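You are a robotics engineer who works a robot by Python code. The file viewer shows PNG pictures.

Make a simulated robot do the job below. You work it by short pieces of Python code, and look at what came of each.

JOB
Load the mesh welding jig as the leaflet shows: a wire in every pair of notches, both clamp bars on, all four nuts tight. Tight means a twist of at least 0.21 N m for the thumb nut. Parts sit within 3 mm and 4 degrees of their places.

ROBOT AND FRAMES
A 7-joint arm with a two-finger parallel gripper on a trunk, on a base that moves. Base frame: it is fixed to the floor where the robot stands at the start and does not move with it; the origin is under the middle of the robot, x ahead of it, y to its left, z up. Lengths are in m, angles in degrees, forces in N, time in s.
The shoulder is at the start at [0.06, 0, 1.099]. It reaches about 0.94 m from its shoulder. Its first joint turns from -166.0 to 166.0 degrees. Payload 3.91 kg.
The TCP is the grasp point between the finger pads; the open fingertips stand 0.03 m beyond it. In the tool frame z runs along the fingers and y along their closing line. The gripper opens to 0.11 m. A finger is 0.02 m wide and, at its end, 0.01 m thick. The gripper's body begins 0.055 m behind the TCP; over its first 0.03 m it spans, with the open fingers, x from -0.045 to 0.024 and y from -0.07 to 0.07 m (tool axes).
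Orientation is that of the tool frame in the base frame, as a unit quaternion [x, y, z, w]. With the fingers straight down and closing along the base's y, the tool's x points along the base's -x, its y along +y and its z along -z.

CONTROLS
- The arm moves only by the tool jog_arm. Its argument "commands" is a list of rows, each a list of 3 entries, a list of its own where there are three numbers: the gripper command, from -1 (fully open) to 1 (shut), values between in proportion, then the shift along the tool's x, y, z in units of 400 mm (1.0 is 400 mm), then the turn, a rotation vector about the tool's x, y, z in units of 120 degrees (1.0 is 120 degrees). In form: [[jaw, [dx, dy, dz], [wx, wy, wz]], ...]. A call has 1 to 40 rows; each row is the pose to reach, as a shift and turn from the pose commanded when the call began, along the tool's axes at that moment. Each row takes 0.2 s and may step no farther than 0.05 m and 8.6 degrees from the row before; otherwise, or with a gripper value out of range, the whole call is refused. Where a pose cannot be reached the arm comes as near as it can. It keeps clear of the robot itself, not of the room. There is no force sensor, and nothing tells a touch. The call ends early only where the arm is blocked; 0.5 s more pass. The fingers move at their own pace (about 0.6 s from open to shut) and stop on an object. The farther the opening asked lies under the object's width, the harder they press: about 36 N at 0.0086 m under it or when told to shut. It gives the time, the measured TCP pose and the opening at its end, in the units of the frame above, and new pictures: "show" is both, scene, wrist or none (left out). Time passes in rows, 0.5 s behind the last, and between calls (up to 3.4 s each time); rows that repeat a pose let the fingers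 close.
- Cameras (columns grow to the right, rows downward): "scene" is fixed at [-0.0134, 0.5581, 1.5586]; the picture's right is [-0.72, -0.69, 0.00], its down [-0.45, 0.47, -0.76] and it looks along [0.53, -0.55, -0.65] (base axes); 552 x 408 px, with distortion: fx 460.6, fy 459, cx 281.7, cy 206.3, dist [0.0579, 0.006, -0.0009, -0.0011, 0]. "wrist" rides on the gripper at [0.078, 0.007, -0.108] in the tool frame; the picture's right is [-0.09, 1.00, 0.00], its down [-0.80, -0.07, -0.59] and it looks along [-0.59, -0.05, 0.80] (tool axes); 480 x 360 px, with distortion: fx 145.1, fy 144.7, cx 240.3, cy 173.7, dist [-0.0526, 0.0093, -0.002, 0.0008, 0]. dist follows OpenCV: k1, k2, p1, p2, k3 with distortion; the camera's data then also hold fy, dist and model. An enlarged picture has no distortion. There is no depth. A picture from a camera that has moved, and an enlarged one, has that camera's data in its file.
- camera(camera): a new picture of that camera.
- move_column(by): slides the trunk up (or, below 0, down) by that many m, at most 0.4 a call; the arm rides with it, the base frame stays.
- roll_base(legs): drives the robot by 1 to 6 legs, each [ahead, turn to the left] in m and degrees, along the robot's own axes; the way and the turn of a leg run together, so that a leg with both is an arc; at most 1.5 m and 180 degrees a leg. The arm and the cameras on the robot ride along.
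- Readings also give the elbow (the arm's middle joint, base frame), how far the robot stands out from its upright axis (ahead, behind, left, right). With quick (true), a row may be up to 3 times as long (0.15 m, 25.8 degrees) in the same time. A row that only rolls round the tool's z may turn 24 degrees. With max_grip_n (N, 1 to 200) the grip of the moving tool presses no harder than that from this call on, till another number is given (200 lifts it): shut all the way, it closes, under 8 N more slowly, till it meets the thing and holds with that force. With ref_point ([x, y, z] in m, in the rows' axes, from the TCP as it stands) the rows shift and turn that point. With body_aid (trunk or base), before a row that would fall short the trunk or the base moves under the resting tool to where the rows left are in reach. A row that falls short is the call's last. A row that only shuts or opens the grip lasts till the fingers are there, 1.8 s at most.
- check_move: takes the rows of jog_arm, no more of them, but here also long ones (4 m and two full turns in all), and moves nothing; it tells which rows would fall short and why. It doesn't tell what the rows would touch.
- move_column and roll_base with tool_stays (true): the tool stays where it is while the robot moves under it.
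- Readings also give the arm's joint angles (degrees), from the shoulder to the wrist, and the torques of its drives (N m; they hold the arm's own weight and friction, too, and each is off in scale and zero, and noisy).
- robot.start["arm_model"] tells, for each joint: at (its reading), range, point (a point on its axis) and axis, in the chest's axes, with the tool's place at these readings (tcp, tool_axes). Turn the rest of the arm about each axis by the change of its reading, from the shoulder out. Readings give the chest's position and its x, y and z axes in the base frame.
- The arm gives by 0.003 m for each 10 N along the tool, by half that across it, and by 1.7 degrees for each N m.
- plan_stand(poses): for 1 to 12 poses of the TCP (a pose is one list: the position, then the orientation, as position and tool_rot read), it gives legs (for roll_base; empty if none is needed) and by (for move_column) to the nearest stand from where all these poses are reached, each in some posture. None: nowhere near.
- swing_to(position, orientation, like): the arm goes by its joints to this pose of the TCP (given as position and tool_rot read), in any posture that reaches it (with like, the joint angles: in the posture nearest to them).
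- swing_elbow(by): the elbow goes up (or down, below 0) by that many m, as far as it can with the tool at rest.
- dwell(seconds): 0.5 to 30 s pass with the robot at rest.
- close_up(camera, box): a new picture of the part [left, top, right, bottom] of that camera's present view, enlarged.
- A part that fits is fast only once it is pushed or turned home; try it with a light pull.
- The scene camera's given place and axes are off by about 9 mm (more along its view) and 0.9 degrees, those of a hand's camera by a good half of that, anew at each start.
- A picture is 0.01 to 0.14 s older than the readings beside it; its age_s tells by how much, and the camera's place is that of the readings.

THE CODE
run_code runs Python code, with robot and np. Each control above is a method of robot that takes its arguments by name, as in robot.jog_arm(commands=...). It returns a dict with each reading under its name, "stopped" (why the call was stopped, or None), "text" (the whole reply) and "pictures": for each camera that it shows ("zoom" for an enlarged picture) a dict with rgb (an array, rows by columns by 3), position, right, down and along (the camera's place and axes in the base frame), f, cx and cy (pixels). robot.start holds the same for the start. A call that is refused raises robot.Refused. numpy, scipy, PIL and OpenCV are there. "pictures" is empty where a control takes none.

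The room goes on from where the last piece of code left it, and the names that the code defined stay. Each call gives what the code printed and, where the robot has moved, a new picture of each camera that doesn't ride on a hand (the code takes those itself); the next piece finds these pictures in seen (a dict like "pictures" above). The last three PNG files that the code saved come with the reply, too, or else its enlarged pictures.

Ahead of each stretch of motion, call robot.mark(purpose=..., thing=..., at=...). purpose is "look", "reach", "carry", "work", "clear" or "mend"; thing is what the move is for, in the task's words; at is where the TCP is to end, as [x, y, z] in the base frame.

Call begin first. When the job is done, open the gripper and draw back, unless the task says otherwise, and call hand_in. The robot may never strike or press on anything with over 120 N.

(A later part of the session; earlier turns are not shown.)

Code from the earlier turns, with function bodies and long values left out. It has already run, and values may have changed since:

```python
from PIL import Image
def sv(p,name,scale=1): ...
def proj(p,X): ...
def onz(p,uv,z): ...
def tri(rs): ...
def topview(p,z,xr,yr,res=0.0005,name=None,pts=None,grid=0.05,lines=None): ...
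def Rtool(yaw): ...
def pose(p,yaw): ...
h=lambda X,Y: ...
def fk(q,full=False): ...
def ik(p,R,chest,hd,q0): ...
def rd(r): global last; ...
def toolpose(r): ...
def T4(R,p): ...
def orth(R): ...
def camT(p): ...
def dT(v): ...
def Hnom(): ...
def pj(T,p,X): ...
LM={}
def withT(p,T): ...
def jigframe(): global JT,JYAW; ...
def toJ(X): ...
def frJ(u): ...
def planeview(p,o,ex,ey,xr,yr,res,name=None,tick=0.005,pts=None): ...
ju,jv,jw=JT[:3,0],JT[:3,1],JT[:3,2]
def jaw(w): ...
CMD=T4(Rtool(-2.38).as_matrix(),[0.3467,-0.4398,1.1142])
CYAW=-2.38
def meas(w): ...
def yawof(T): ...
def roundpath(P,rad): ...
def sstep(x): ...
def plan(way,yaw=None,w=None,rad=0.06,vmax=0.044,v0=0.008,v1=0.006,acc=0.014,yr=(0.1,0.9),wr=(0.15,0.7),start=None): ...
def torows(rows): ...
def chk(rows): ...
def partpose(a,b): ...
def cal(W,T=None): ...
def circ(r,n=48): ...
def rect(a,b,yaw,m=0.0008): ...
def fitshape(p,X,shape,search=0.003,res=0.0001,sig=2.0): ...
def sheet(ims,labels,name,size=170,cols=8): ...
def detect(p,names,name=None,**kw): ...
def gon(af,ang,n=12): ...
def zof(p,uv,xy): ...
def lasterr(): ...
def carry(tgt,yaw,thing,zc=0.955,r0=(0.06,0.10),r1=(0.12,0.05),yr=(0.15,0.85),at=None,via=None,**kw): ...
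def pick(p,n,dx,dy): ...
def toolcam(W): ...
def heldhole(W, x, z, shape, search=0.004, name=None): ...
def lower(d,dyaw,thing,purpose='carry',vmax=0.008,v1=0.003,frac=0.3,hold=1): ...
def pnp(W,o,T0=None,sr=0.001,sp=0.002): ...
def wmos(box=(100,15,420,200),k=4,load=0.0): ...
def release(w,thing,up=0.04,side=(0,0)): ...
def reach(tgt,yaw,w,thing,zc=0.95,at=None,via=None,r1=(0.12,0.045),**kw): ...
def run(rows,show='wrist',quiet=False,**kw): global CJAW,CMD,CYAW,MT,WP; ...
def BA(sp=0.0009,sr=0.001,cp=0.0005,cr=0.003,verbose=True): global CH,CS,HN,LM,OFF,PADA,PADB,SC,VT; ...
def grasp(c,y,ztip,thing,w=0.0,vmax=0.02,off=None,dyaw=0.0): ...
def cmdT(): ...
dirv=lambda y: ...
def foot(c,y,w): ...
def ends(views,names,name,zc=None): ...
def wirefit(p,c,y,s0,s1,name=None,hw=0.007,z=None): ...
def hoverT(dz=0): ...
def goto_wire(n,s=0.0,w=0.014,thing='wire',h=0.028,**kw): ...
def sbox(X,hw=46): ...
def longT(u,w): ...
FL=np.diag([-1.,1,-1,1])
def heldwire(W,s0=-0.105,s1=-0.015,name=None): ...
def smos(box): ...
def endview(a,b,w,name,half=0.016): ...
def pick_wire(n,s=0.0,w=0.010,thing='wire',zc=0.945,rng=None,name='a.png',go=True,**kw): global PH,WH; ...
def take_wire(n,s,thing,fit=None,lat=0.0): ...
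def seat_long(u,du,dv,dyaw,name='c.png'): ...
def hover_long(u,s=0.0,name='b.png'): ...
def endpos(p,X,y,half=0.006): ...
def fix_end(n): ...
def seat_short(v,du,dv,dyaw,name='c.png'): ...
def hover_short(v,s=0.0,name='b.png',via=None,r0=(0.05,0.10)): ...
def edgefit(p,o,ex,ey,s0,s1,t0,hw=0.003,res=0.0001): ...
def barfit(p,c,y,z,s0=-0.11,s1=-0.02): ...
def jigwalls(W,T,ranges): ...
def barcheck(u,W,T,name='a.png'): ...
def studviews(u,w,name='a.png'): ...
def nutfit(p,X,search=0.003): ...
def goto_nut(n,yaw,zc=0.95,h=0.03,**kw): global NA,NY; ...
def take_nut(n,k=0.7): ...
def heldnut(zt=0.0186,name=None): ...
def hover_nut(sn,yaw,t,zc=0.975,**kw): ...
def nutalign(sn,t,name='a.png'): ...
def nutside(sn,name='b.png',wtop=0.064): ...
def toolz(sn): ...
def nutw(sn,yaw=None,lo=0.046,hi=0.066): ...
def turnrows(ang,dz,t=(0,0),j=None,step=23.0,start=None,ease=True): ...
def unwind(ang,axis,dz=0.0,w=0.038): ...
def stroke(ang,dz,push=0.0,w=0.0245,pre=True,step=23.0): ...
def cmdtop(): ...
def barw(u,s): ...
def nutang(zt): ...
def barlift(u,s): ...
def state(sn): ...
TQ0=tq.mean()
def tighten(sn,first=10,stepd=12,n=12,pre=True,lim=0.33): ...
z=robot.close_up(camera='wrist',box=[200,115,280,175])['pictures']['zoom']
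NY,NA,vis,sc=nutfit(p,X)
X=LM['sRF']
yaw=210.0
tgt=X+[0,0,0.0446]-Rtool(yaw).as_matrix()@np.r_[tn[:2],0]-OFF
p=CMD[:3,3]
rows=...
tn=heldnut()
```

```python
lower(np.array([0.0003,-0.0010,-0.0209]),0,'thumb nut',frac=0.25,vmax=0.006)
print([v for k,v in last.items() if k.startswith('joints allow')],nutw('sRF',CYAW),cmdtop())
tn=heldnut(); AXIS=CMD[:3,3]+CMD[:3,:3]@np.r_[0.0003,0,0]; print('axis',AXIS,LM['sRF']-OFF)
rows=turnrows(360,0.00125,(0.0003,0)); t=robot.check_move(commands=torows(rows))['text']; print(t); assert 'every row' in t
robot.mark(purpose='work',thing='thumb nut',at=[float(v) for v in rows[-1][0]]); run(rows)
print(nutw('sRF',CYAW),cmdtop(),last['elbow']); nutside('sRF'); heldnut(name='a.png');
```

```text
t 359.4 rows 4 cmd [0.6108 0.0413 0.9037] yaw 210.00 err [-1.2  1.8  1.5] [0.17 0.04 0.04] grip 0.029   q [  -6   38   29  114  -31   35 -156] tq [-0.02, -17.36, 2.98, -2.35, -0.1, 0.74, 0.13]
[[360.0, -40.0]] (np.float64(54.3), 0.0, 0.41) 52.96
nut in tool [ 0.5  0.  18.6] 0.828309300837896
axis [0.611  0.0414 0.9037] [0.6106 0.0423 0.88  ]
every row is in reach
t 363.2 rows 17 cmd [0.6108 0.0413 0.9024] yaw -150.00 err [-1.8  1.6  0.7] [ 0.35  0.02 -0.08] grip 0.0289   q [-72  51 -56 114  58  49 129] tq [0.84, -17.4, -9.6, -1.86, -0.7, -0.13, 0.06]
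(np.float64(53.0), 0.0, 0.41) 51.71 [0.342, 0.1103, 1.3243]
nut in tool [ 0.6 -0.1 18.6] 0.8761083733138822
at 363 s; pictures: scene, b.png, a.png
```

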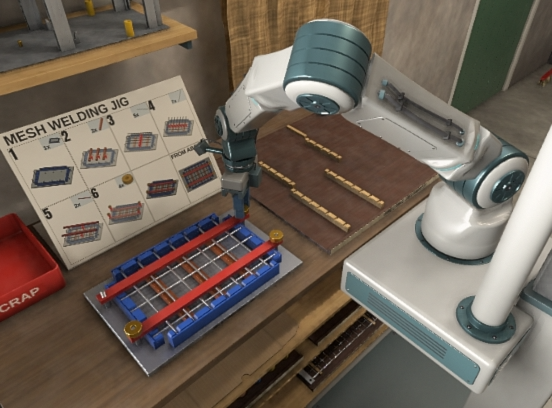

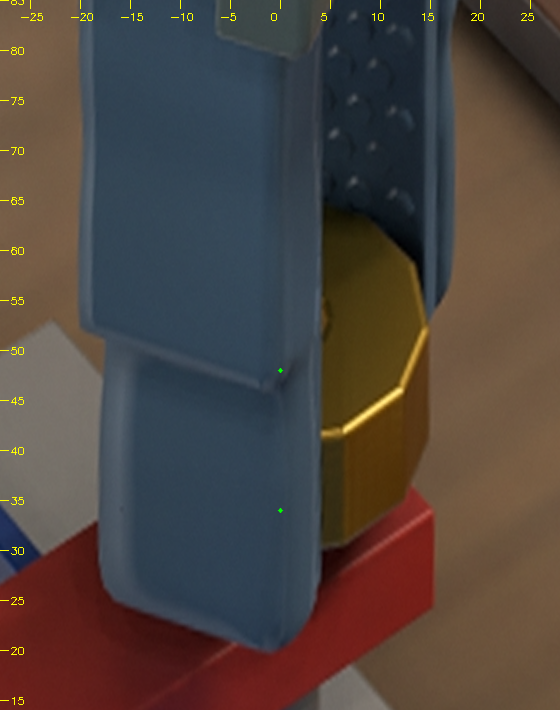

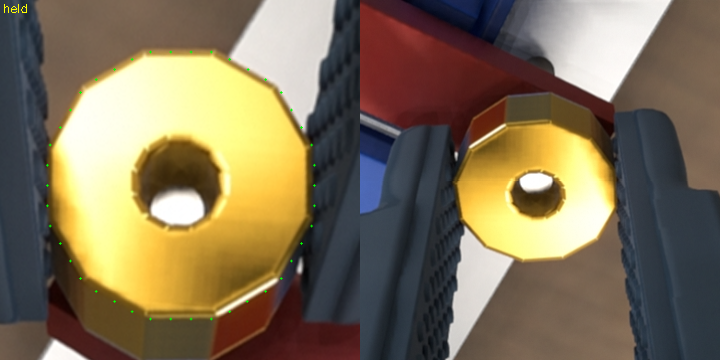

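```python
AXIS=np.array([0.6109,0.0418,0])
unwind(360,AXIS,dz=-0.0012); print('free',nutw('sRF',CYAW),cmdtop())
stroke(360,0.00125); print('held',nutw('sRF',CYAW),cmdtop())
unwind(360,AXIS)
stroke(360,0.00125); print('held',nutw('sRF',CYAW),cmdtop(),'far end',barlift(0.057,1))
unwind(360,AXIS)
stroke(335,0.00116,w=0.0); a=state('sRF'); print('far end',barlift(0.057,1),[v for k,v in last.items() if k.startswith('joints allow')])
Image.fromarray(barw(0.057,1)).save('a.png')
```

```text
t 367.5 rows 18 cmd [0.6109 0.0418 0.9036] yaw 210.00 err [-1.7  0.9 -0.5] [-0.17 -0.24  0.23] grip 0.0374   q [  -6   38   29  114  -32   35 -155] tq [-0.38, -19.73, 4.2, -3.95, -0.02, -0.05, 0.12]
free (np.float64(53.2), 0.0, 0.41) 52.91
t 371.7 rows 18 cmd [0.6109 0.0418 0.9024] yaw -150.00 err [-2.5  1.3 -1.2] [ 0.24  0.06 -0.07] grip 0.0286   q [-72  51 -56 114  58  49 130] tq [-0.12, -19.84, -8.09, -3.47, 0.06, 0.13, 0.15]
held (np.float64(51.9), 0.0, 0.42) 51.66
t 376.0 rows 18 cmd [0.6109 0.0418 0.9024] yaw 210.00 err [-2.   1.2 -1. ] [-0.16  0.13 -0.02] grip 0.0376   q [  -7   38   28  114  -31   35 -156] tq [-0.74, -19.54, 4.29, -3.57, 0.02, -0.08, 0.1]
t 380.2 rows 18 cmd [0.6109 0.0418 0.9011] yaw -150.00 err [-1.1  0.4  0.5] [ 0.22 -0.17  0.06] grip 0.0286   q [-72  51 -56 114  59  49 129] tq [0.15, -19.64, -8.27, -1.79, -0.4, 0.22, 0.13]
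held (np.float64(50.6), 0.0, 0.41) 50.41 far end 24.8
t 384.5 rows 18 cmd [0.6109 0.0418 0.9011] yaw 210.00 err [-1.   0.5  0.4] [-0.27 -0.01  0.29] grip 0.0377   q [  -7   38   28  114  -31   35 -157] tq [-0.74, -20.17, 4.27, -3.46, 0.04, -0.09, 0.14]
t 388.6 rows 17 cmd [0.6109 0.0418 0.9   ] yaw -125.00 err [-2.  -0.7 -0.6] [ 0.13 -0.08 -0.23] grip 0.0281   q [-69  48 -52 114  55  46 107] tq [0.69, -18.37, -9.53, -2.16, -0.67, 0.0, 0.1]
   top 49.8 slip 0.0 tq7 0.1 grip 0.0281
far end 25.0 [[70.0, -360.0]]
at 389 s; pictures: scene, a.png
```

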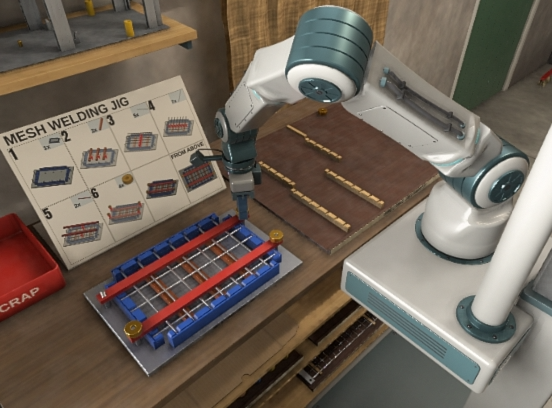

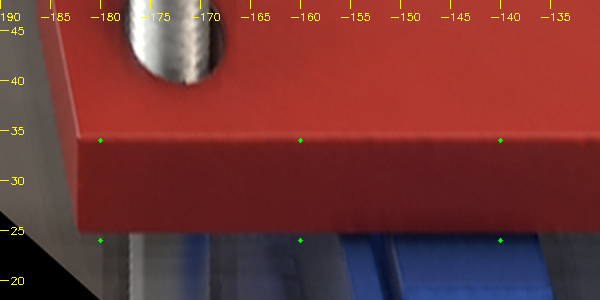

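```python
ok=tighten('sRF',24,14,4,pre=False,lim=0.36); print(ok,'far end',barlift(0.057,1),[v for k,v in last.items() if k.startswith('joints allow')])
Image.fromarray(barw(0.057,1)).save('a.png')
```

```text
t 389.5 rows 2 cmd [0.6109 0.0418 0.8999] yaw -149.00 err [-0.6  1.8  0.7] [ 0.16 -0.17 -0.38] grip 0.0281   q [-72  52 -56 114  60  49 128] tq [1.34, -19.17, -9.77, -1.67, -0.34, 0.01, 0.03]
   top 49.3 slip 1.0 tq7 0.03 grip 0.0281
t 390.2 rows 2 cmd [0.6109 0.0418 0.8998] yaw -163.00 err [-2.7  1.7 -1.3] [ 0.11 -0.2  -0.28] grip 0.0281   q [-73  53 -58 114  61  51 141] tq [-0.37, -18.92, -9.63, -1.75, -0.36, 0.39, 0.14]
   top 49.2 slip 0.0 tq7 0.14 grip 0.0281
t 390.9 rows 2 cmd [0.6109 0.0418 0.8998] yaw -177.00 err [-0.5  0.8  0.6] [ 0.01 -0.21  0.13] grip 0.0281   q [-74  54 -60 114  63  52 153] tq [-0.32, -19.13, -9.68, -2.61, 0.0, 0.02, 0.15]
   top 49.1 slip 0.0 tq7 0.15 grip 0.0281
t 391.6 rows 2 cmd [0.6109 0.0418 0.8997] yaw -191.00 err [-1.1  2.4  0.6] [ 0.04 -0.29 -0.04] grip 0.0281   q [-76  56 -63 114  65  55 166] tq [-0.22, -18.83, -10.02, -1.46, -0.27, 0.37, 0.2]
   top 49.2 slip 1.0 tq7 0.2 grip 0.0281
False far end 26.7 [[10.0, -360.0]]
at 392 s; pictures: scene, a.png
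```

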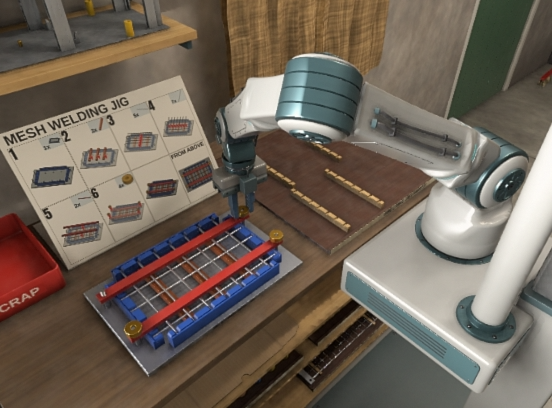

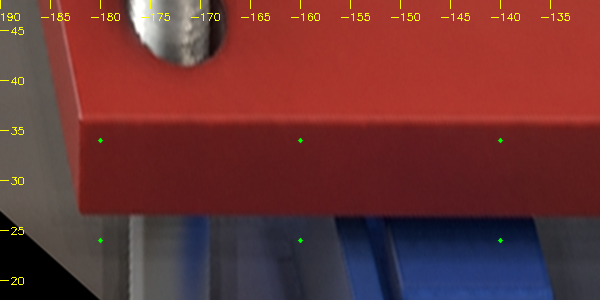

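```python
RF_STATE=dict(yaw=CYAW,axis=AXIS.copy(),z=CMD[2,3])
release(0.040,'thumb nut',up=0.028)
goto_nut('nut4',12.0,zc=0.945,yr=(0.02,0.95))
```

```text
t 399.7 rows 32 cmd [ 0.8287 -0.4955  0.8939] yaw 12.00 err [-1.5 -1.3  1. ] [0.04 0.03 0.08] grip 0.0401   q [ 18  71 -20  42  20  69 -47] tq [0.02, -29.74, -2.97, -6.14, -0.13, 0.08, 0.13]
nut off [-0.5  0.1  0. ] angle 12.5 0.9192633722816064
at 400 s; pictures: scene, a.png
```

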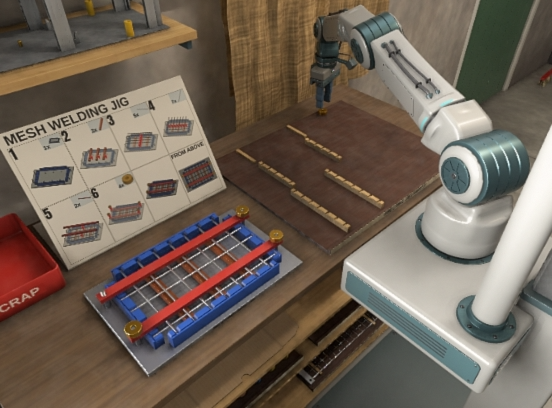

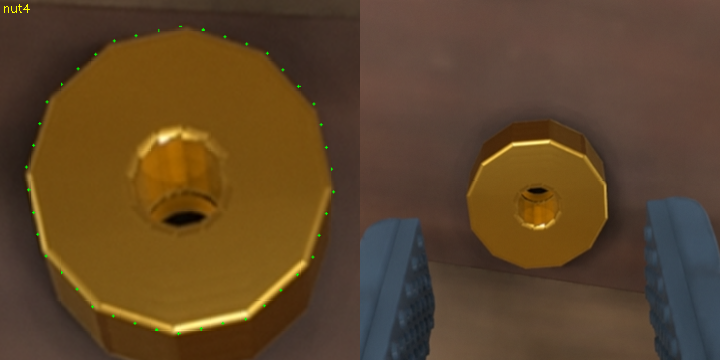

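```python
tn=take_nut('nut4')
X=LM['sLF']; yaw=218.0; tgt=X+[0,0,0.0446]-Rtool(yaw).as_matrix()@np.r_[tn[:2],0]-OFF; p=CMD[:3,3]
rows=plan([[p[0],p[1],0.92],[0.62,-0.08,0.965],[tgt[0],tgt[1],0.965],tgt],yaw=yaw,rad=[(0.035,0.08),0.2,(0.07,0.028)],yr=(0.03,0.96))
t=chk(rows)['text']; assert 'every row' in t; print(len(rows))
robot.mark(purpose='carry',thing='thumb nut',at=[float(v) for v in X+[0,0,0.0346]]); run(rows)
tn=heldnut(); AL=nutalign('sLF',tn)
```

```text
t 401.1 rows 5 cmd [ 0.8283 -0.4954  0.8639] yaw 12.50 err [ 0.9 -2.6  0.3] [0.03 0.09 0.06] grip 0.0286   q [ 19  73 -19  42  20  67 -48] tq [-0.81, -30.71, -2.73, -5.78, -0.09, -0.05, 0.1]
nut in tool [ 0.1  0.1 18.6] 0.8749489093136709
every row is in reach
35
t 408.6 rows 35 cmd [0.6213 0.3835 0.9246] yaw 218.00 err [-1.3 -1.4 -1. ] [-0.05 -0.15 -0.2 ] grip 0.0286   q [ -45   66   27   50  -26   69 -154] tq [0.08, -30.0, 4.65, -5.67, -0.1, -0.13, 0.09]
nut in tool [ 0.3  0.  18.6] 0.9085242257856553
predicted nut-stud [ 0.1438  0.186  26.0005] ey [ 0.6129 -0.7901  0.0022] ex [0.7901 0.6129 0.0015] e [-0.2546 -0.9671  0.    ] f [ 0.9671 -0.2546  0.    ] slope 0.9886779227415131
at 409 s; pictures: scene, a.png
```

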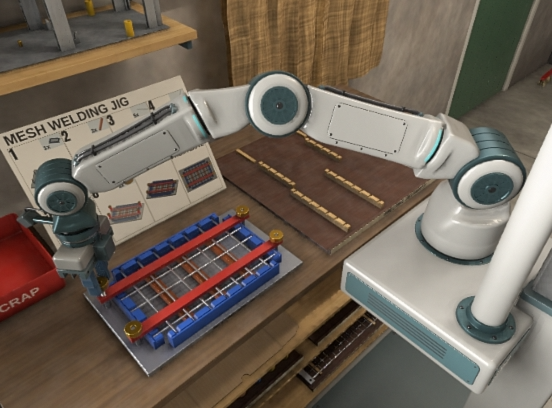

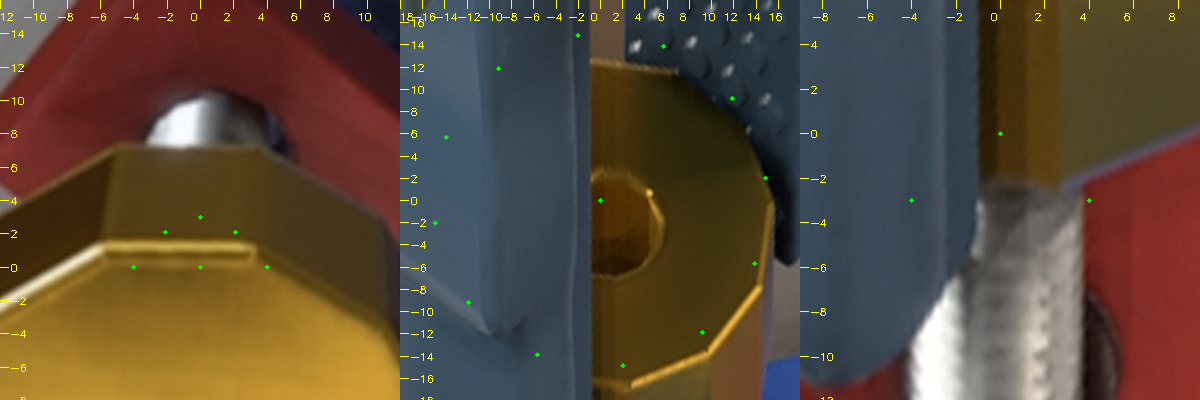

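```python
lower(np.array([0.0007,0.0005,-0.0195]),0,'thumb nut',frac=0.25,vmax=0.006)
print([v for k,v in last.items() if k.startswith('joints allow')],nutw('sLF',CYAW),cmdtop())
tn=heldnut(); AXIS=CMD[:3,3]+CMD[:3,:3]@np.r_[0.0003,0,0]; print('axis',AXIS,LM['sLF']-OFF)
for SA in(360,330,300):
    rows=turnrows(SA,0.00125*SA/360,(0.0003,0)); t=robot.check_move(commands=torows(rows))['text']; print(SA,t)
    if 'every row' in t: break
```

```text
t 410.1 rows 4 cmd [0.622  0.384  0.9051] yaw 218.00 err [-2.2  1.5  0.1] [ 0.07 -0.07  0.07] grip 0.0286   q [ -45   67   27   50  -27   68 -154] tq [-0.14, -29.12, 4.86, -5.51, -0.34, -0.25, -0.01]
[[350.0, -20.0]] (np.float64(53.9), 8.0, 0.48) 54.39
nut in tool [ 0.4  0.  18.6] 0.9088384233612229
axis [0.6223 0.3842 0.9051] [0.6215 0.3835 0.88  ]
360 every row is in reach
at 410 s; pictures: scene, 821_zoom.png, 822_zoom.png
```

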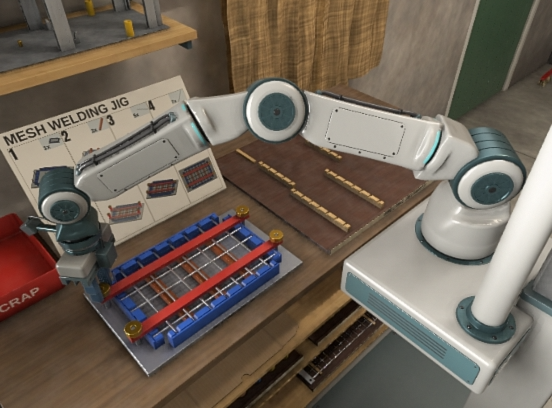

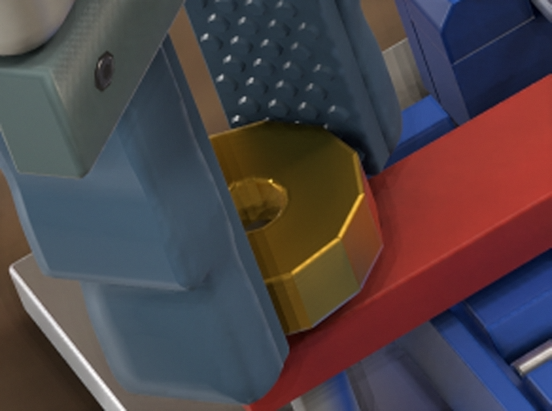

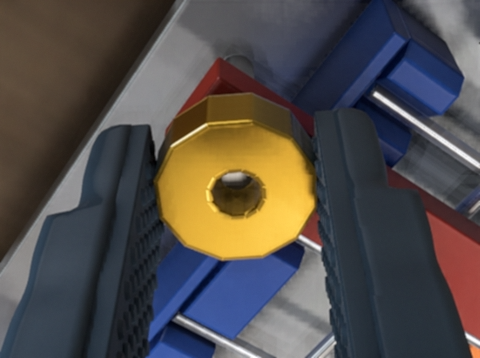

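```python
rows=[(q-[0,0,0.0008*min(1,(k+1)/2)],y,j) for k,(q,y,j) in enumerate(turnrows(330,0.00115,(0.0003,0)))]
robot.mark(purpose='work',thing='thumb nut',at=[float(v) for v in rows[-1][0]]); run(rows)
print('held',nutw('sLF',CYAW),cmdtop(),last['elbow'])
AXIS=np.array([0.6221,0.3840,0])
unwind(330,AXIS,dz=-0.0005); w1=nutw('sLF',CYAW); print('free',w1,cmdtop()); heldnut(name='a.png'); nutside('sLF');
```

```text
t 413.7 rows 16 cmd [0.6222 0.3839 0.9032] yaw -112.00 err [-2.4  0.7  0.9] [ 0.2   0.07 -0.04] grip 0.0286   q [-68  69 -33  50  34  69 151] tq [1.68, -27.67, -5.47, -4.34, -0.42, -0.33, 0.13]
held (np.float64(52.8), 8.0, 0.31) 52.44 [0.3735, 0.1544, 1.2072]
t 417.8 rows 17 cmd [0.6221 0.384  0.9037] yaw 218.00 err [-1.  -0.2 -0.3] [-0.01  0.01  0.25] grip 0.0379   q [ -44   68   27   50  -27   67 -154] tq [-0.39, -29.37, 4.18, -5.74, -0.02, -0.1, 0.12]
free (np.float64(52.7), 8.0, 0.53) 52.94
nut in tool [-0.2 -0.7 18.6] 0.898339453309399
at 418 s; pictures: scene, a.png, b.png
```

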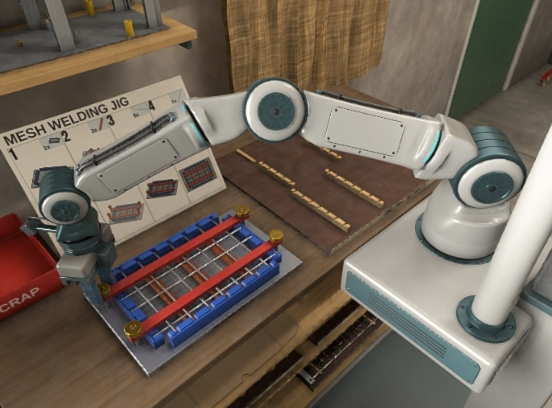

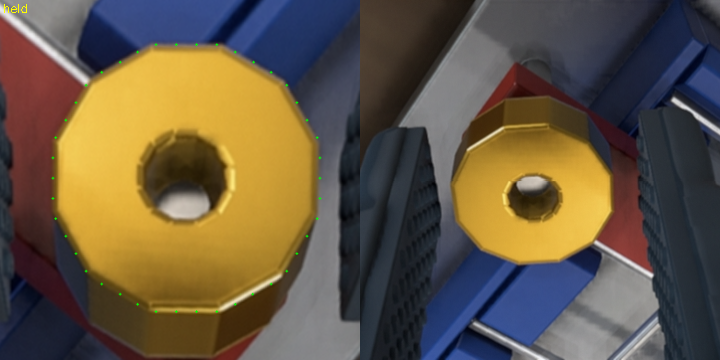

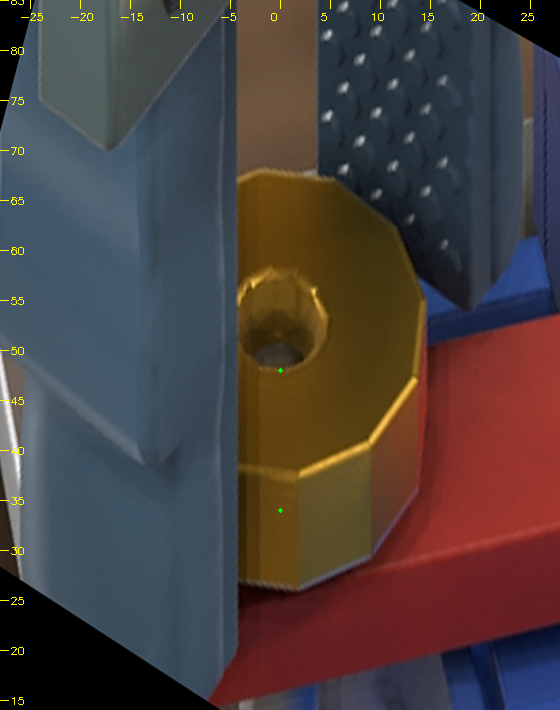

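```python
AXIS=np.array([0.6218,0.3843,0])
stroke(330,0.00115); a=state('sLF')
unwind(330,AXIS); stroke(330,0.00115); a=state('sLF')
assert last['joint torques'][6]-TQ0<0.25
unwind(330,AXIS); stroke(240,0.00083,w=0.0); a=state('sLF')
if last['joint torques'][6]-TQ0<0.36: print(tighten('sLF',24,24,4,pre=False,lim=0.36))
nutside('sLF'); print([v for k,v in last.items() if k.startswith('joints allow')])
```

```text
t 421.9 rows 17 cmd [0.6221 0.384  0.9025] yaw -112.00 err [-1.7  0.  -0.3] [0.03 0.17 0.02] grip 0.0288   q [-67  69 -31  50  32  68 152] tq [1.69, -29.6, -5.8, -4.9, -0.38, -0.33, 0.18]
   top 51.6 slip 0.0 tq7 0.18 grip 0.0288
t 426.0 rows 17 cmd [0.6218 0.3843 0.9025] yaw 218.00 err [-1.  -0.8 -0.8] [-0.13  0.2   0.19] grip 0.0375   q [ -45   68   26   50  -26   67 -154] tq [-0.06, -29.75, 4.19, -5.79, -0.21, -0.1, 0.14]
t 430.0 rows 17 cmd [0.6218 0.3843 0.9014] yaw -112.00 err [-0.2 -1.3 -0.1] [ 0.01  0.18 -0.11] grip 0.0285   q [-67  69 -32  50  32  68 152] tq [-0.82, -28.92, -4.4, -6.21, 0.33, -0.09, 0.1]
   top 50.6 slip 0.0 tq7 0.1 grip 0.0285
t 434.0 rows 17 cmd [0.6218 0.3843 0.9014] yaw 218.00 err [-1.7  0.7 -1.1] [-0.18 -0.03  0.28] grip 0.0377   q [ -44   68   27   50  -28   68 -154] tq [-0.15, -29.29, 4.82, -5.85, -0.03, 0.03, 0.12]
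t 437.3 rows 13 cmd [0.6218 0.3843 0.9005] yaw -22.00 err [-1.2  0.4  0.8] [-0.03  0.06 -0.18] grip 0.0281   q [-62  66 -18  50  18  66  67] tq [-0.36, -29.37, -2.31, -6.04, 0.1, -0.35, 0.07]
   top 50.2 slip 0.0 tq7 0.07 grip 0.0281
t 438.0 rows 2 cmd [0.6218 0.3843 0.9004] yaw -46.00 err [-1.4 -0.8 -0.2] [-0.02  0.13  0.03] grip 0.0281   q [-64  67 -22  50  22  66  89] tq [-0.53, -28.92, -3.6, -6.21, 0.09, -0.19, 0.14]
   top 50.0 slip 0.0 tq7 0.14 grip 0.0281
t 439.2 rows 2 cmd [0.6218 0.3843 0.9004] yaw -70.00 err [-0.6 -0.6 -0.6] [ 0.03  0.2  -0.14] grip 0.0281   q [-65  68 -26  50  26  67 112] tq [1.16, -31.45, -5.14, -6.18, -0.31, -0.46, -0.03]
   top 50.1 slip 0.0 tq7 -0.03 grip 0.0281
t 440.0 rows 2 cmd [0.6218 0.3843 0.9003] yaw -94.00 err [-0.9 -0.8 -0.5] [0.1  0.14 0.23] grip 0.0281   q [-66  68 -29  50  30  67 134] tq [0.24, -30.73, -6.24, -6.06, -0.15, -0.49, 0.16]
   top 50.1 slip 0.0 tq7 0.16 grip 0.0281
t 440.9 rows 2 cmd [0.6218 0.3843 0.9002] yaw -118.00 err [-1.9 -0.1 -0.5] [0.18 0.03 0.17] grip 0.0281   q [-68  69 -33  50  33  68 157] tq [0.02, -31.13, -6.54, -6.5, -0.01, -0.51, 0.15]
   top 49.5 slip 0.0 tq7 0.15 grip 0.0281
False
[[20.0, -360.0]]
at 441 s; pictures: scene, b.png
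```

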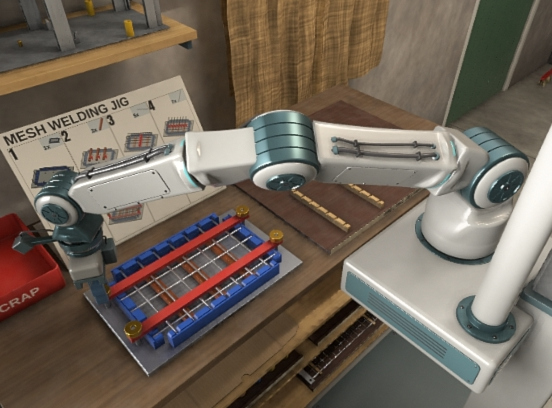

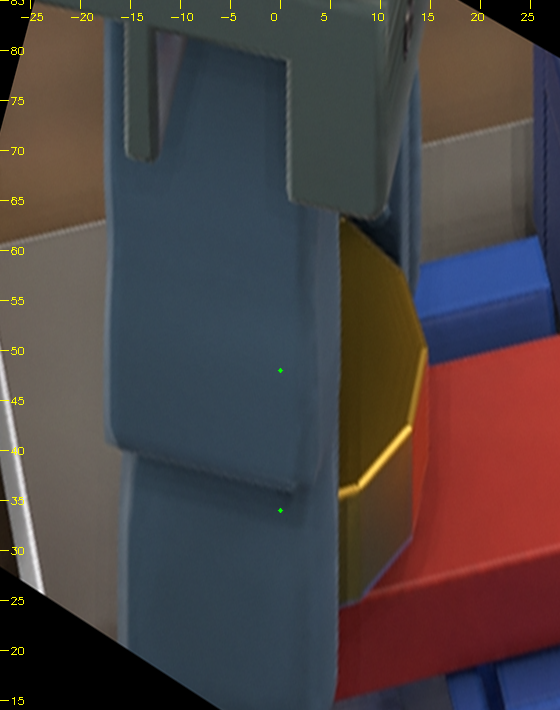

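```python
unwind(270,AXIS)
print(tighten('sLF',48,20,11,pre=True,lim=0.38))
nutside('sLF'); heldnut(name='a.png');
```

```text
t 444.5 rows 14 cmd [0.6218 0.3843 0.9002] yaw 152.00 err [-1.1  0.8  1.1] [-0.13  0.05 -0.05] grip 0.0381   q [-49  66  14  50 -14  66 -93] tq [-0.44, -29.72, 2.28, -5.98, 0.0, -0.07, 0.11]
t 446.4 rows 6 cmd [0.6218 0.3843 0.9   ] yaw 104.00 err [0.2 0.5 1. ] [-0.07  0.15  0.27] grip 0.0281   q [-53  66   6  50  -6  65 -49] tq [0.69, -29.86, -0.15, -6.22, -0.28, -0.38, 0.19]
   top 49.8 slip 0.0 tq7 0.19 grip 0.0281
t 447.2 rows 2 cmd [0.6218 0.3843 0.9   ] yaw 84.00 err [ 0.4 -0.4  0.4] [-0.1   0.18 -0.03] grip 0.0281   q [-54  65   2  50  -2  65 -30] tq [0.34, -30.95, 0.14, -7.25, -0.04, -0.14, 0.17]
   top 49.7 slip 0.0 tq7 0.17 grip 0.0281
t 447.9 rows 2 cmd [0.6218 0.3843 0.8999] yaw 64.00 err [ 0.9  0.7 -0.4] [0.02 0.2  0.08] grip 0.0281   q [-55  65  -1  50   1  65 -12] tq [0.44, -31.35, -0.38, -7.62, -0.07, -0.29, 0.2]
   top 49.2 slip 0.0 tq7 0.2 grip 0.0281
t 448.6 rows 2 cmd [0.6218 0.3843 0.8998] yaw 44.00 err [ 0.3 -1.6  0.3] [0.17 0.17 0.17] grip 0.0281   q [-57  65  -4  50   5  65   6] tq [-0.08, -31.76, -0.56, -7.44, 0.16, -0.46, 0.28]
   top 49.1 slip 0.0 tq7 0.28 grip 0.0281
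t 449.4 rows 2 cmd [0.6218 0.3843 0.8998] yaw 24.00 err [ 0.6 -1.2 -0.2] [0.22 0.07 0.33] grip 0.0281   q [-58  66  -8  50   8  65  25] tq [-0.51, -29.66, -1.27, -7.09, 0.22, -0.15, 0.37]
   top 48.8 slip 0.0 tq7 0.37 grip 0.0281
t 450.2 rows 2 cmd [0.6218 0.3843 0.8997] yaw 4.00 err [ 0.1 -1.2  0.6] [0.04 0.08 0.72] grip 0.0285   q [-60  66 -12  50  12  65  43] tq [-0.9, -29.0, -1.22, -6.28, 0.56, -0.07, 0.68]
   top 48.8 slip 2.0 tq7 0.68 grip 0.0285
True
nut in tool [ 0.9  0.2 18.6] 0.7755528576423123
at 450 s; pictures: scene, b.png, a.png
```

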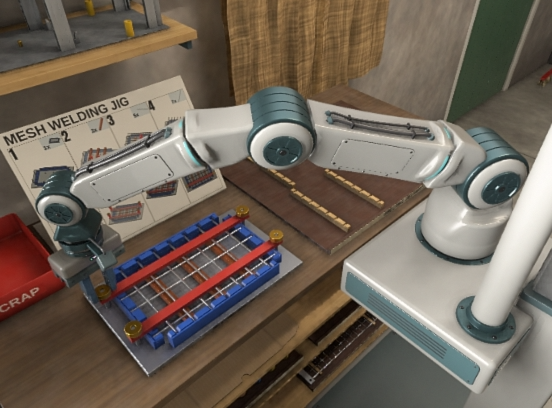

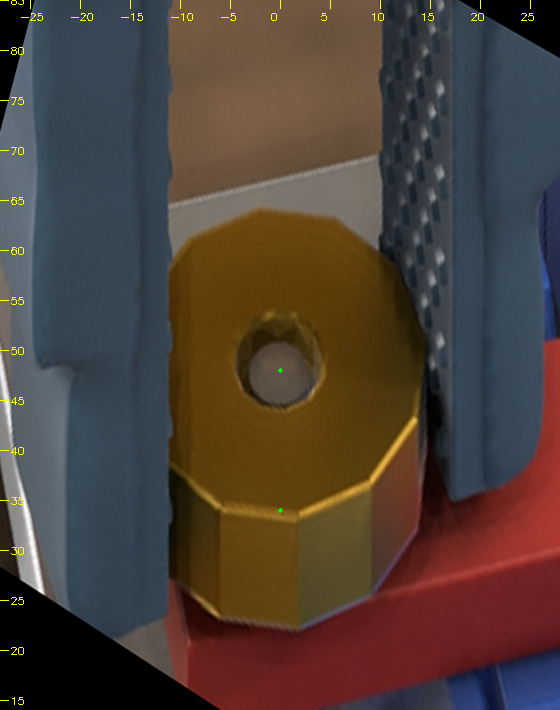

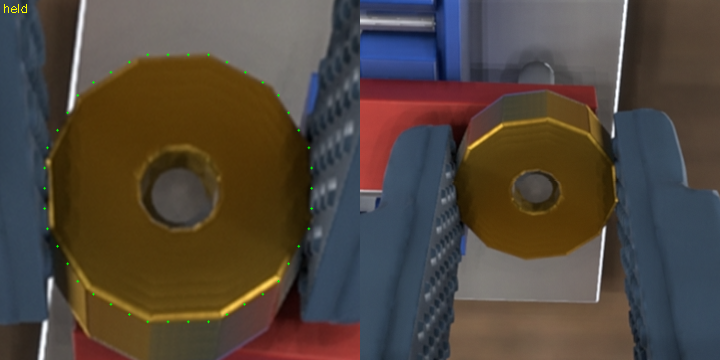

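```python
release(0.038,'thumb nut',up=0.026)
w,ang,sc=nutw('sLN'); print('LN',w,ang,sc); AXIS=np.array([0.5078,0.3873,0])
reach(np.r_[AXIS[:2],0.8997],ang if ang>=4 else ang+30,0.038,'thumb nut',zc=0.935,r1=(0.04,0.018),v1=0.004)
a=state('sLN'); tn=heldnut(name='a.png'); assert abs(a)<3 and np.abs(tn[:2]).max()<0.002
print(tighten('sLN',8,6,4,lim=0.46))
```

```text
LN 49.4 16.5 1.02
t 454.0 rows 10 cmd [0.5078 0.3873 0.8997] yaw 16.50 err [-0.3 -1.7  0.6] [-0.02 -0.02 -0.14] grip 0.0384   q [-70  55 -11  72  11  53  38] tq [-0.02, -27.59, -1.56, -5.48, -0.01, -0.05, 0.07]
   top 49.4 slip 1.0 tq7 0.07 grip 0.0384
nut in tool [ 0.4  0.7 18.6] 0.7807949756352088
t 455.1 rows 2 cmd [0.5078 0.3873 0.8997] yaw 8.50 err [-0.8 -0.8  0.5] [0.14 0.05 0.83] grip 0.0287   q [-70  55 -12  72  13  53  44] tq [1.01, -28.28, -4.5, -5.38, -0.07, -0.02, 0.66]
   top 49.4 slip 6.0 tq7 0.66 grip 0.0287
True
at 455 s; pictures: scene, a.png
```

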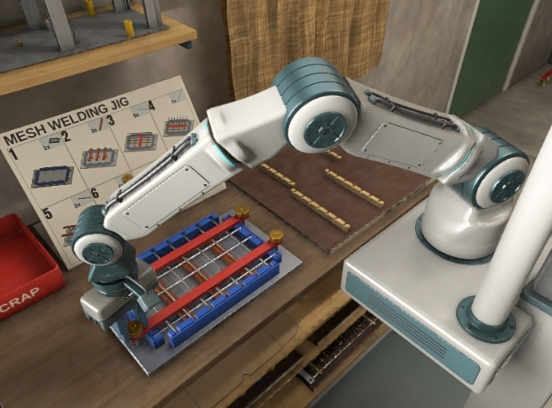

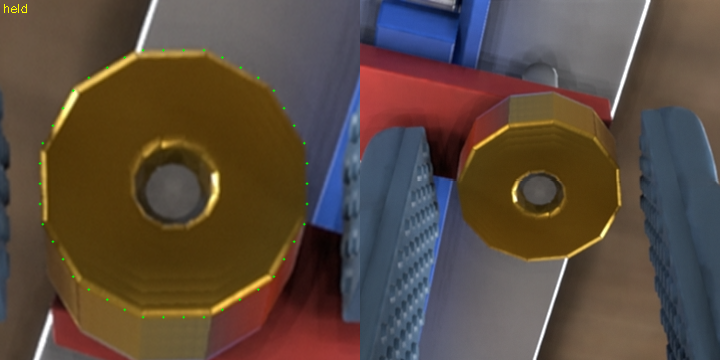

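```python
release(0.038,'thumb nut',up=0.026)
w,ang,sc=nutw('sRF'); print('RF',w,ang,sc); AXIS=RF_STATE['axis']
reach(np.r_[AXIS[:2],0.8995],ang+30,0.038,'thumb nut',zc=0.94,r1=(0.06,0.02),v1=0.004)
a=state('sRF'); tn=heldnut(name='a.png'); assert abs(a)<3 and np.abs(tn[:2]).max()<0.002
print(tighten('sRF',10,12,10,lim=0.42)); nutside('sRF');
```

```text
RF 49.3 18.0 0.87
t 460.4 rows 14 cmd [0.6109 0.0418 0.8995] yaw 48.00 err [ 0.5 -1.   0. ] [-0.16 -0.21 -0.17] grip 0.0375   q [-32  35  -3 114   3  30 -23] tq [0.31, -19.73, 0.13, -3.99, -0.07, -0.07, 0.0]
   top 49.4 slip 2.0 tq7 0.0 grip 0.0375
nut in tool [-0.8  0.  18.6] 0.94311796482119
t 461.5 rows 2 cmd [0.6109 0.0418 0.8995] yaw 38.00 err [-0.7 -1.4 -1. ] [-0.11  0.    0.57] grip 0.0286   q [-34  35  -5 114   6  30 -16] tq [-0.32, -19.8, -1.08, -4.23, 0.35, 0.1, 0.51]
   top 49.5 slip 10.0 tq7 0.51 grip 0.0286
True
at 462 s; pictures: scene, a.png, b.png
```

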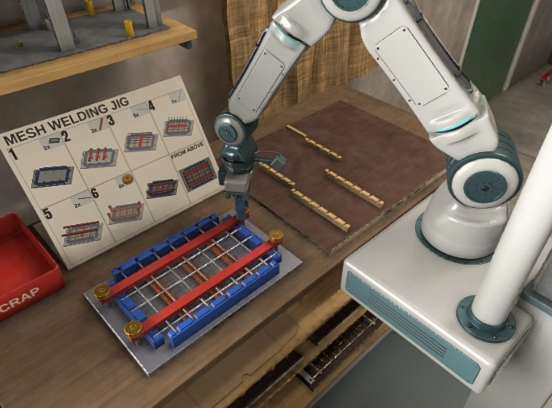

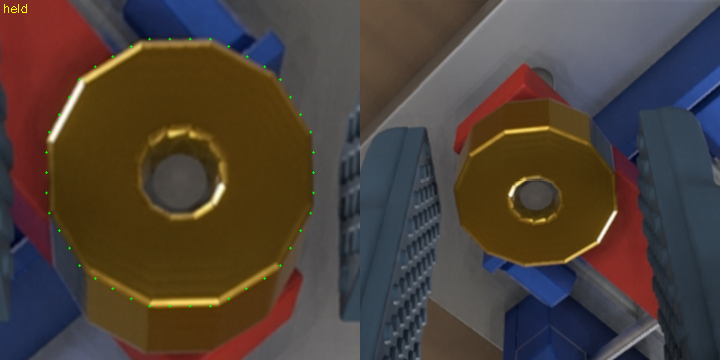

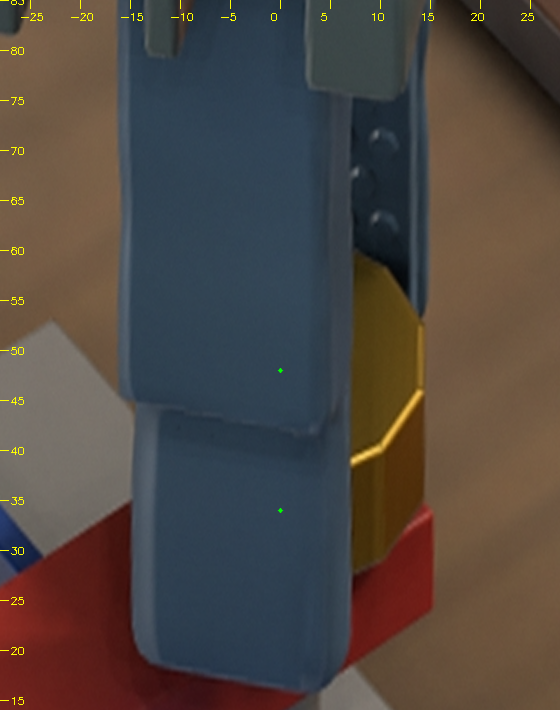

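```python
print(nutw('sRF'),CYAW%30)
z=robot.close_up(camera='wrist',box=[200,130,280,190])['pictures']['zoom']; p=withT(z,FL@CH)
res=[]
for zt in(0.017,0.0186,0.020):
    for a in np.arange(-15,15,1.5): 
        Y,_,vis,sc=fitshape(p,np.array([0,0,-zt]),gon(0.0144,a),search=0.0025,res=0.00015,sig=1.5); res.append((round(float(sc),3),zt,a,np.round(Y[:2]*1000,1).tolist()))
print(sorted(res)[-5:]); b=max(res)
Y,_,vis,sc=fitshape(p,np.array([0,0,-b[1]]),gon(0.0144,b[2]),search=0.0025); sheet([vis,z['rgb'][:,60:420]],['',''],'a.png',size=420)
```

```text
(np.float64(49.3), 21.0, 0.31) 8.0
[(1.038, 0.0186, np.float64(13.5), [0.2, 0.0]), (1.039, 0.0186, np.float64(7.5), [0.2, 0.0]), (1.061, 0.0186, np.float64(12.0), [0.2, 0.0]), (1.062, 0.0186, np.float64(9.0), [0.2, 0.2]), (1.071, 0.0186, np.float64(10.5), [0.2, 0.0])]
at 462 s; pictures: a.png
```

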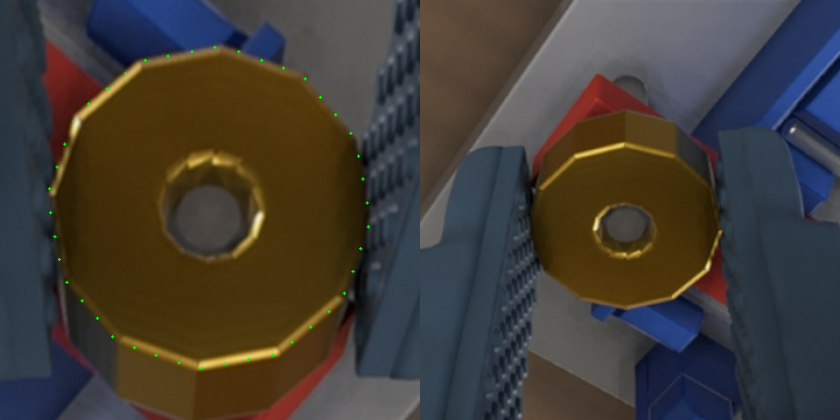

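```python
p=CMD[:3,3].copy(); tgt=np.array([0.54,-0.12,1.04])
rows=[(p,CYAW,jaw(0.042))]+plan([p+[0,0,0.09],tgt],w=0.11,rad=[(0.06,0.10)],wr=(0.2,0.8),start=(p,CYAW,jaw(0.042)))
chk(rows); robot.mark(purpose='clear',thing='thumb nut',at=[float(v) for v in tgt]); run(rows)
S4=smos([80,200,305,360]); sv(S4,'a.png',1)
print([(s,nutw(s)) for s in('sRN','sLN','sRF','sLF')],[barlift(u,s) for u in(0.057,-0.057) for s in(1,)])
ims=[]
for v in np.arange(3,-4,-1)*0.038:
    ims.append(np.hstack([planeview(S4,frJ([u,v,0.022]),ju,jv,(-0.016,0.016),(-0.007,0.007),0.00012,pts=[(np.sign(u)*0.0045,0)],tick=0)[1][:116,:266] for u in(-0.1,0.1)]))
A=np.vstack(ims); ims=[]
for u in np.arange(2,-3,-1)*0.038:
    ims.append(np.hstack([planeview(S4,frJ([u,v,0.018]),-jv,ju,(-0.016,0.016),(-0.007,0.007),0.00012,pts=[(-np.sign(v)*0.0045,0)],tick=0)[1][:116,:266] for v in(0.145,-0.145)]))
B=np.vstack(ims+[np.zeros((232,532,3),np.uint8)]); Image.fromarray(np.hstack([A,B])).save('b.png')
W=wmos((280,20,480,200),k=3); sv(W,'c.png',1)
```

```text
every row is in reach
t 465.1 rows 15 cmd [ 0.54 -0.12  1.04] yaw 38.00 err [-0.9 -2.4 -0.8] [ 0.18 -0.11 -0.02] grip 0.1099   q [-21   6 -11 131   2  43 -32] tq [0.16, -12.1, -0.29, -4.78, -0.2, 0.15, 0.02]
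[('sRN', (np.float64(49.1), 16.5, 0.84)), ('sLN', (np.float64(49.3), 15.0, 1.03)), ('sRF', (np.float64(49.3), 18.0, 0.82)), ('sLF', (np.float64(48.9), 6.0, 0.96))] [np.float64(24.4), np.float64(24.6)]
at 465 s; pictures: scene, a.png, b.png, c.png
```

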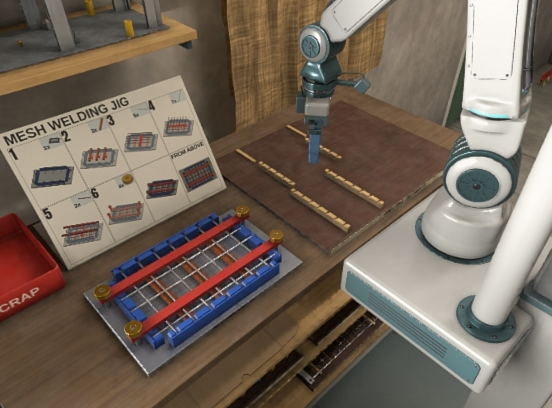

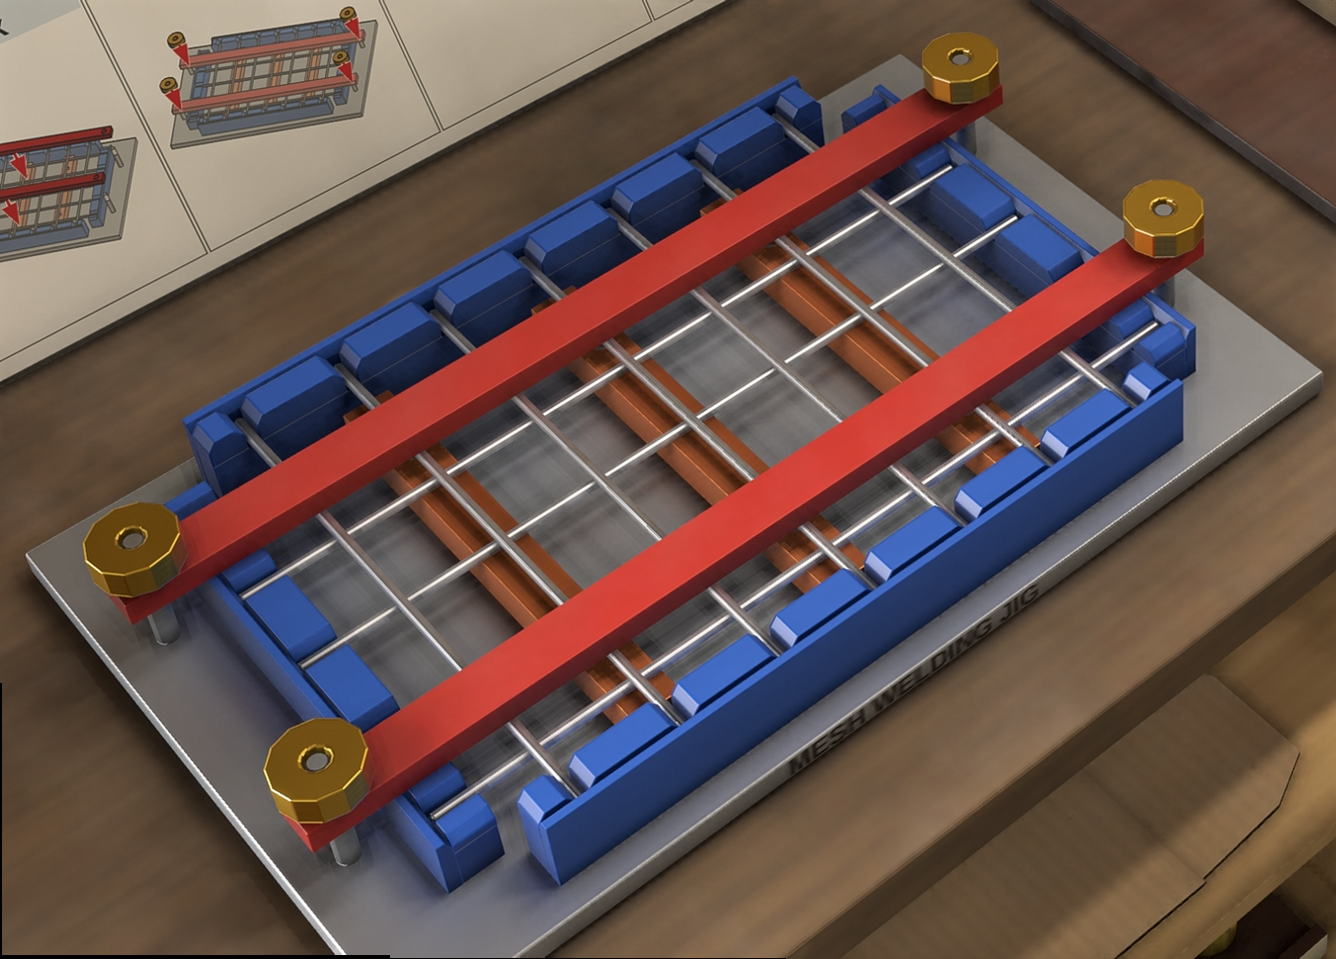

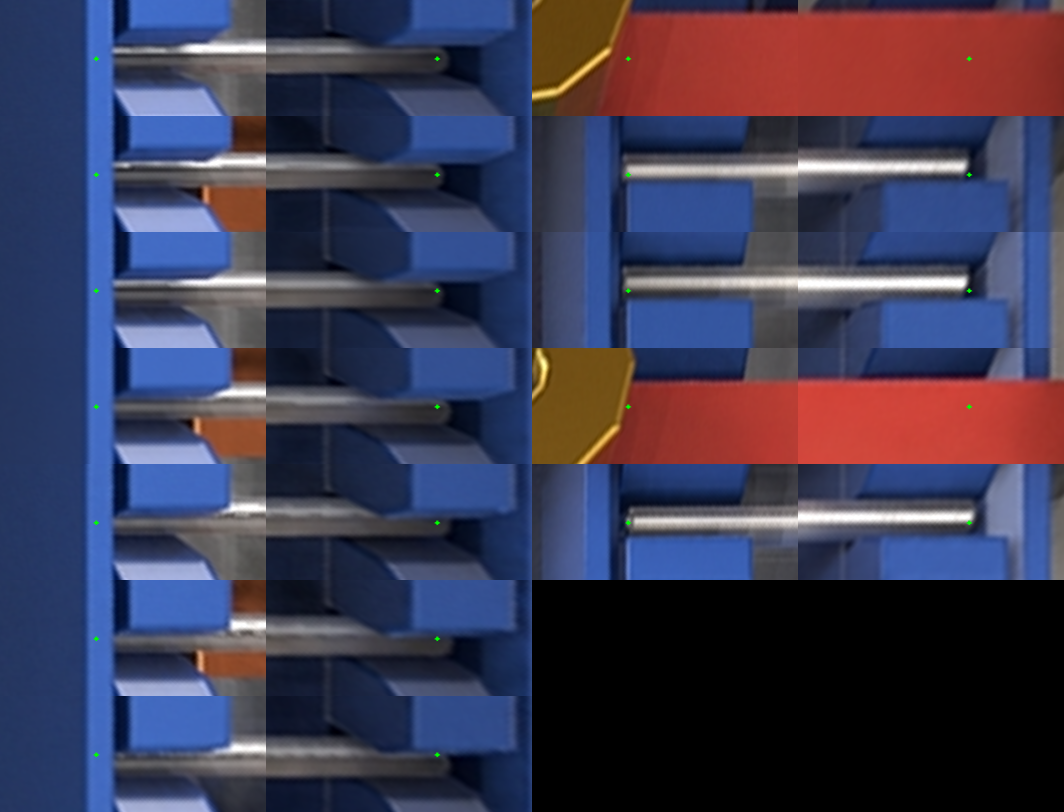

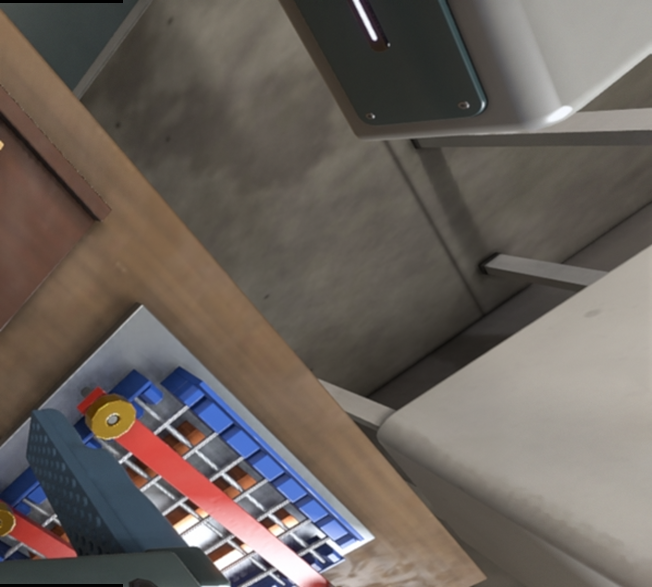

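Request:
hand_in()

```text
Handed in.
```

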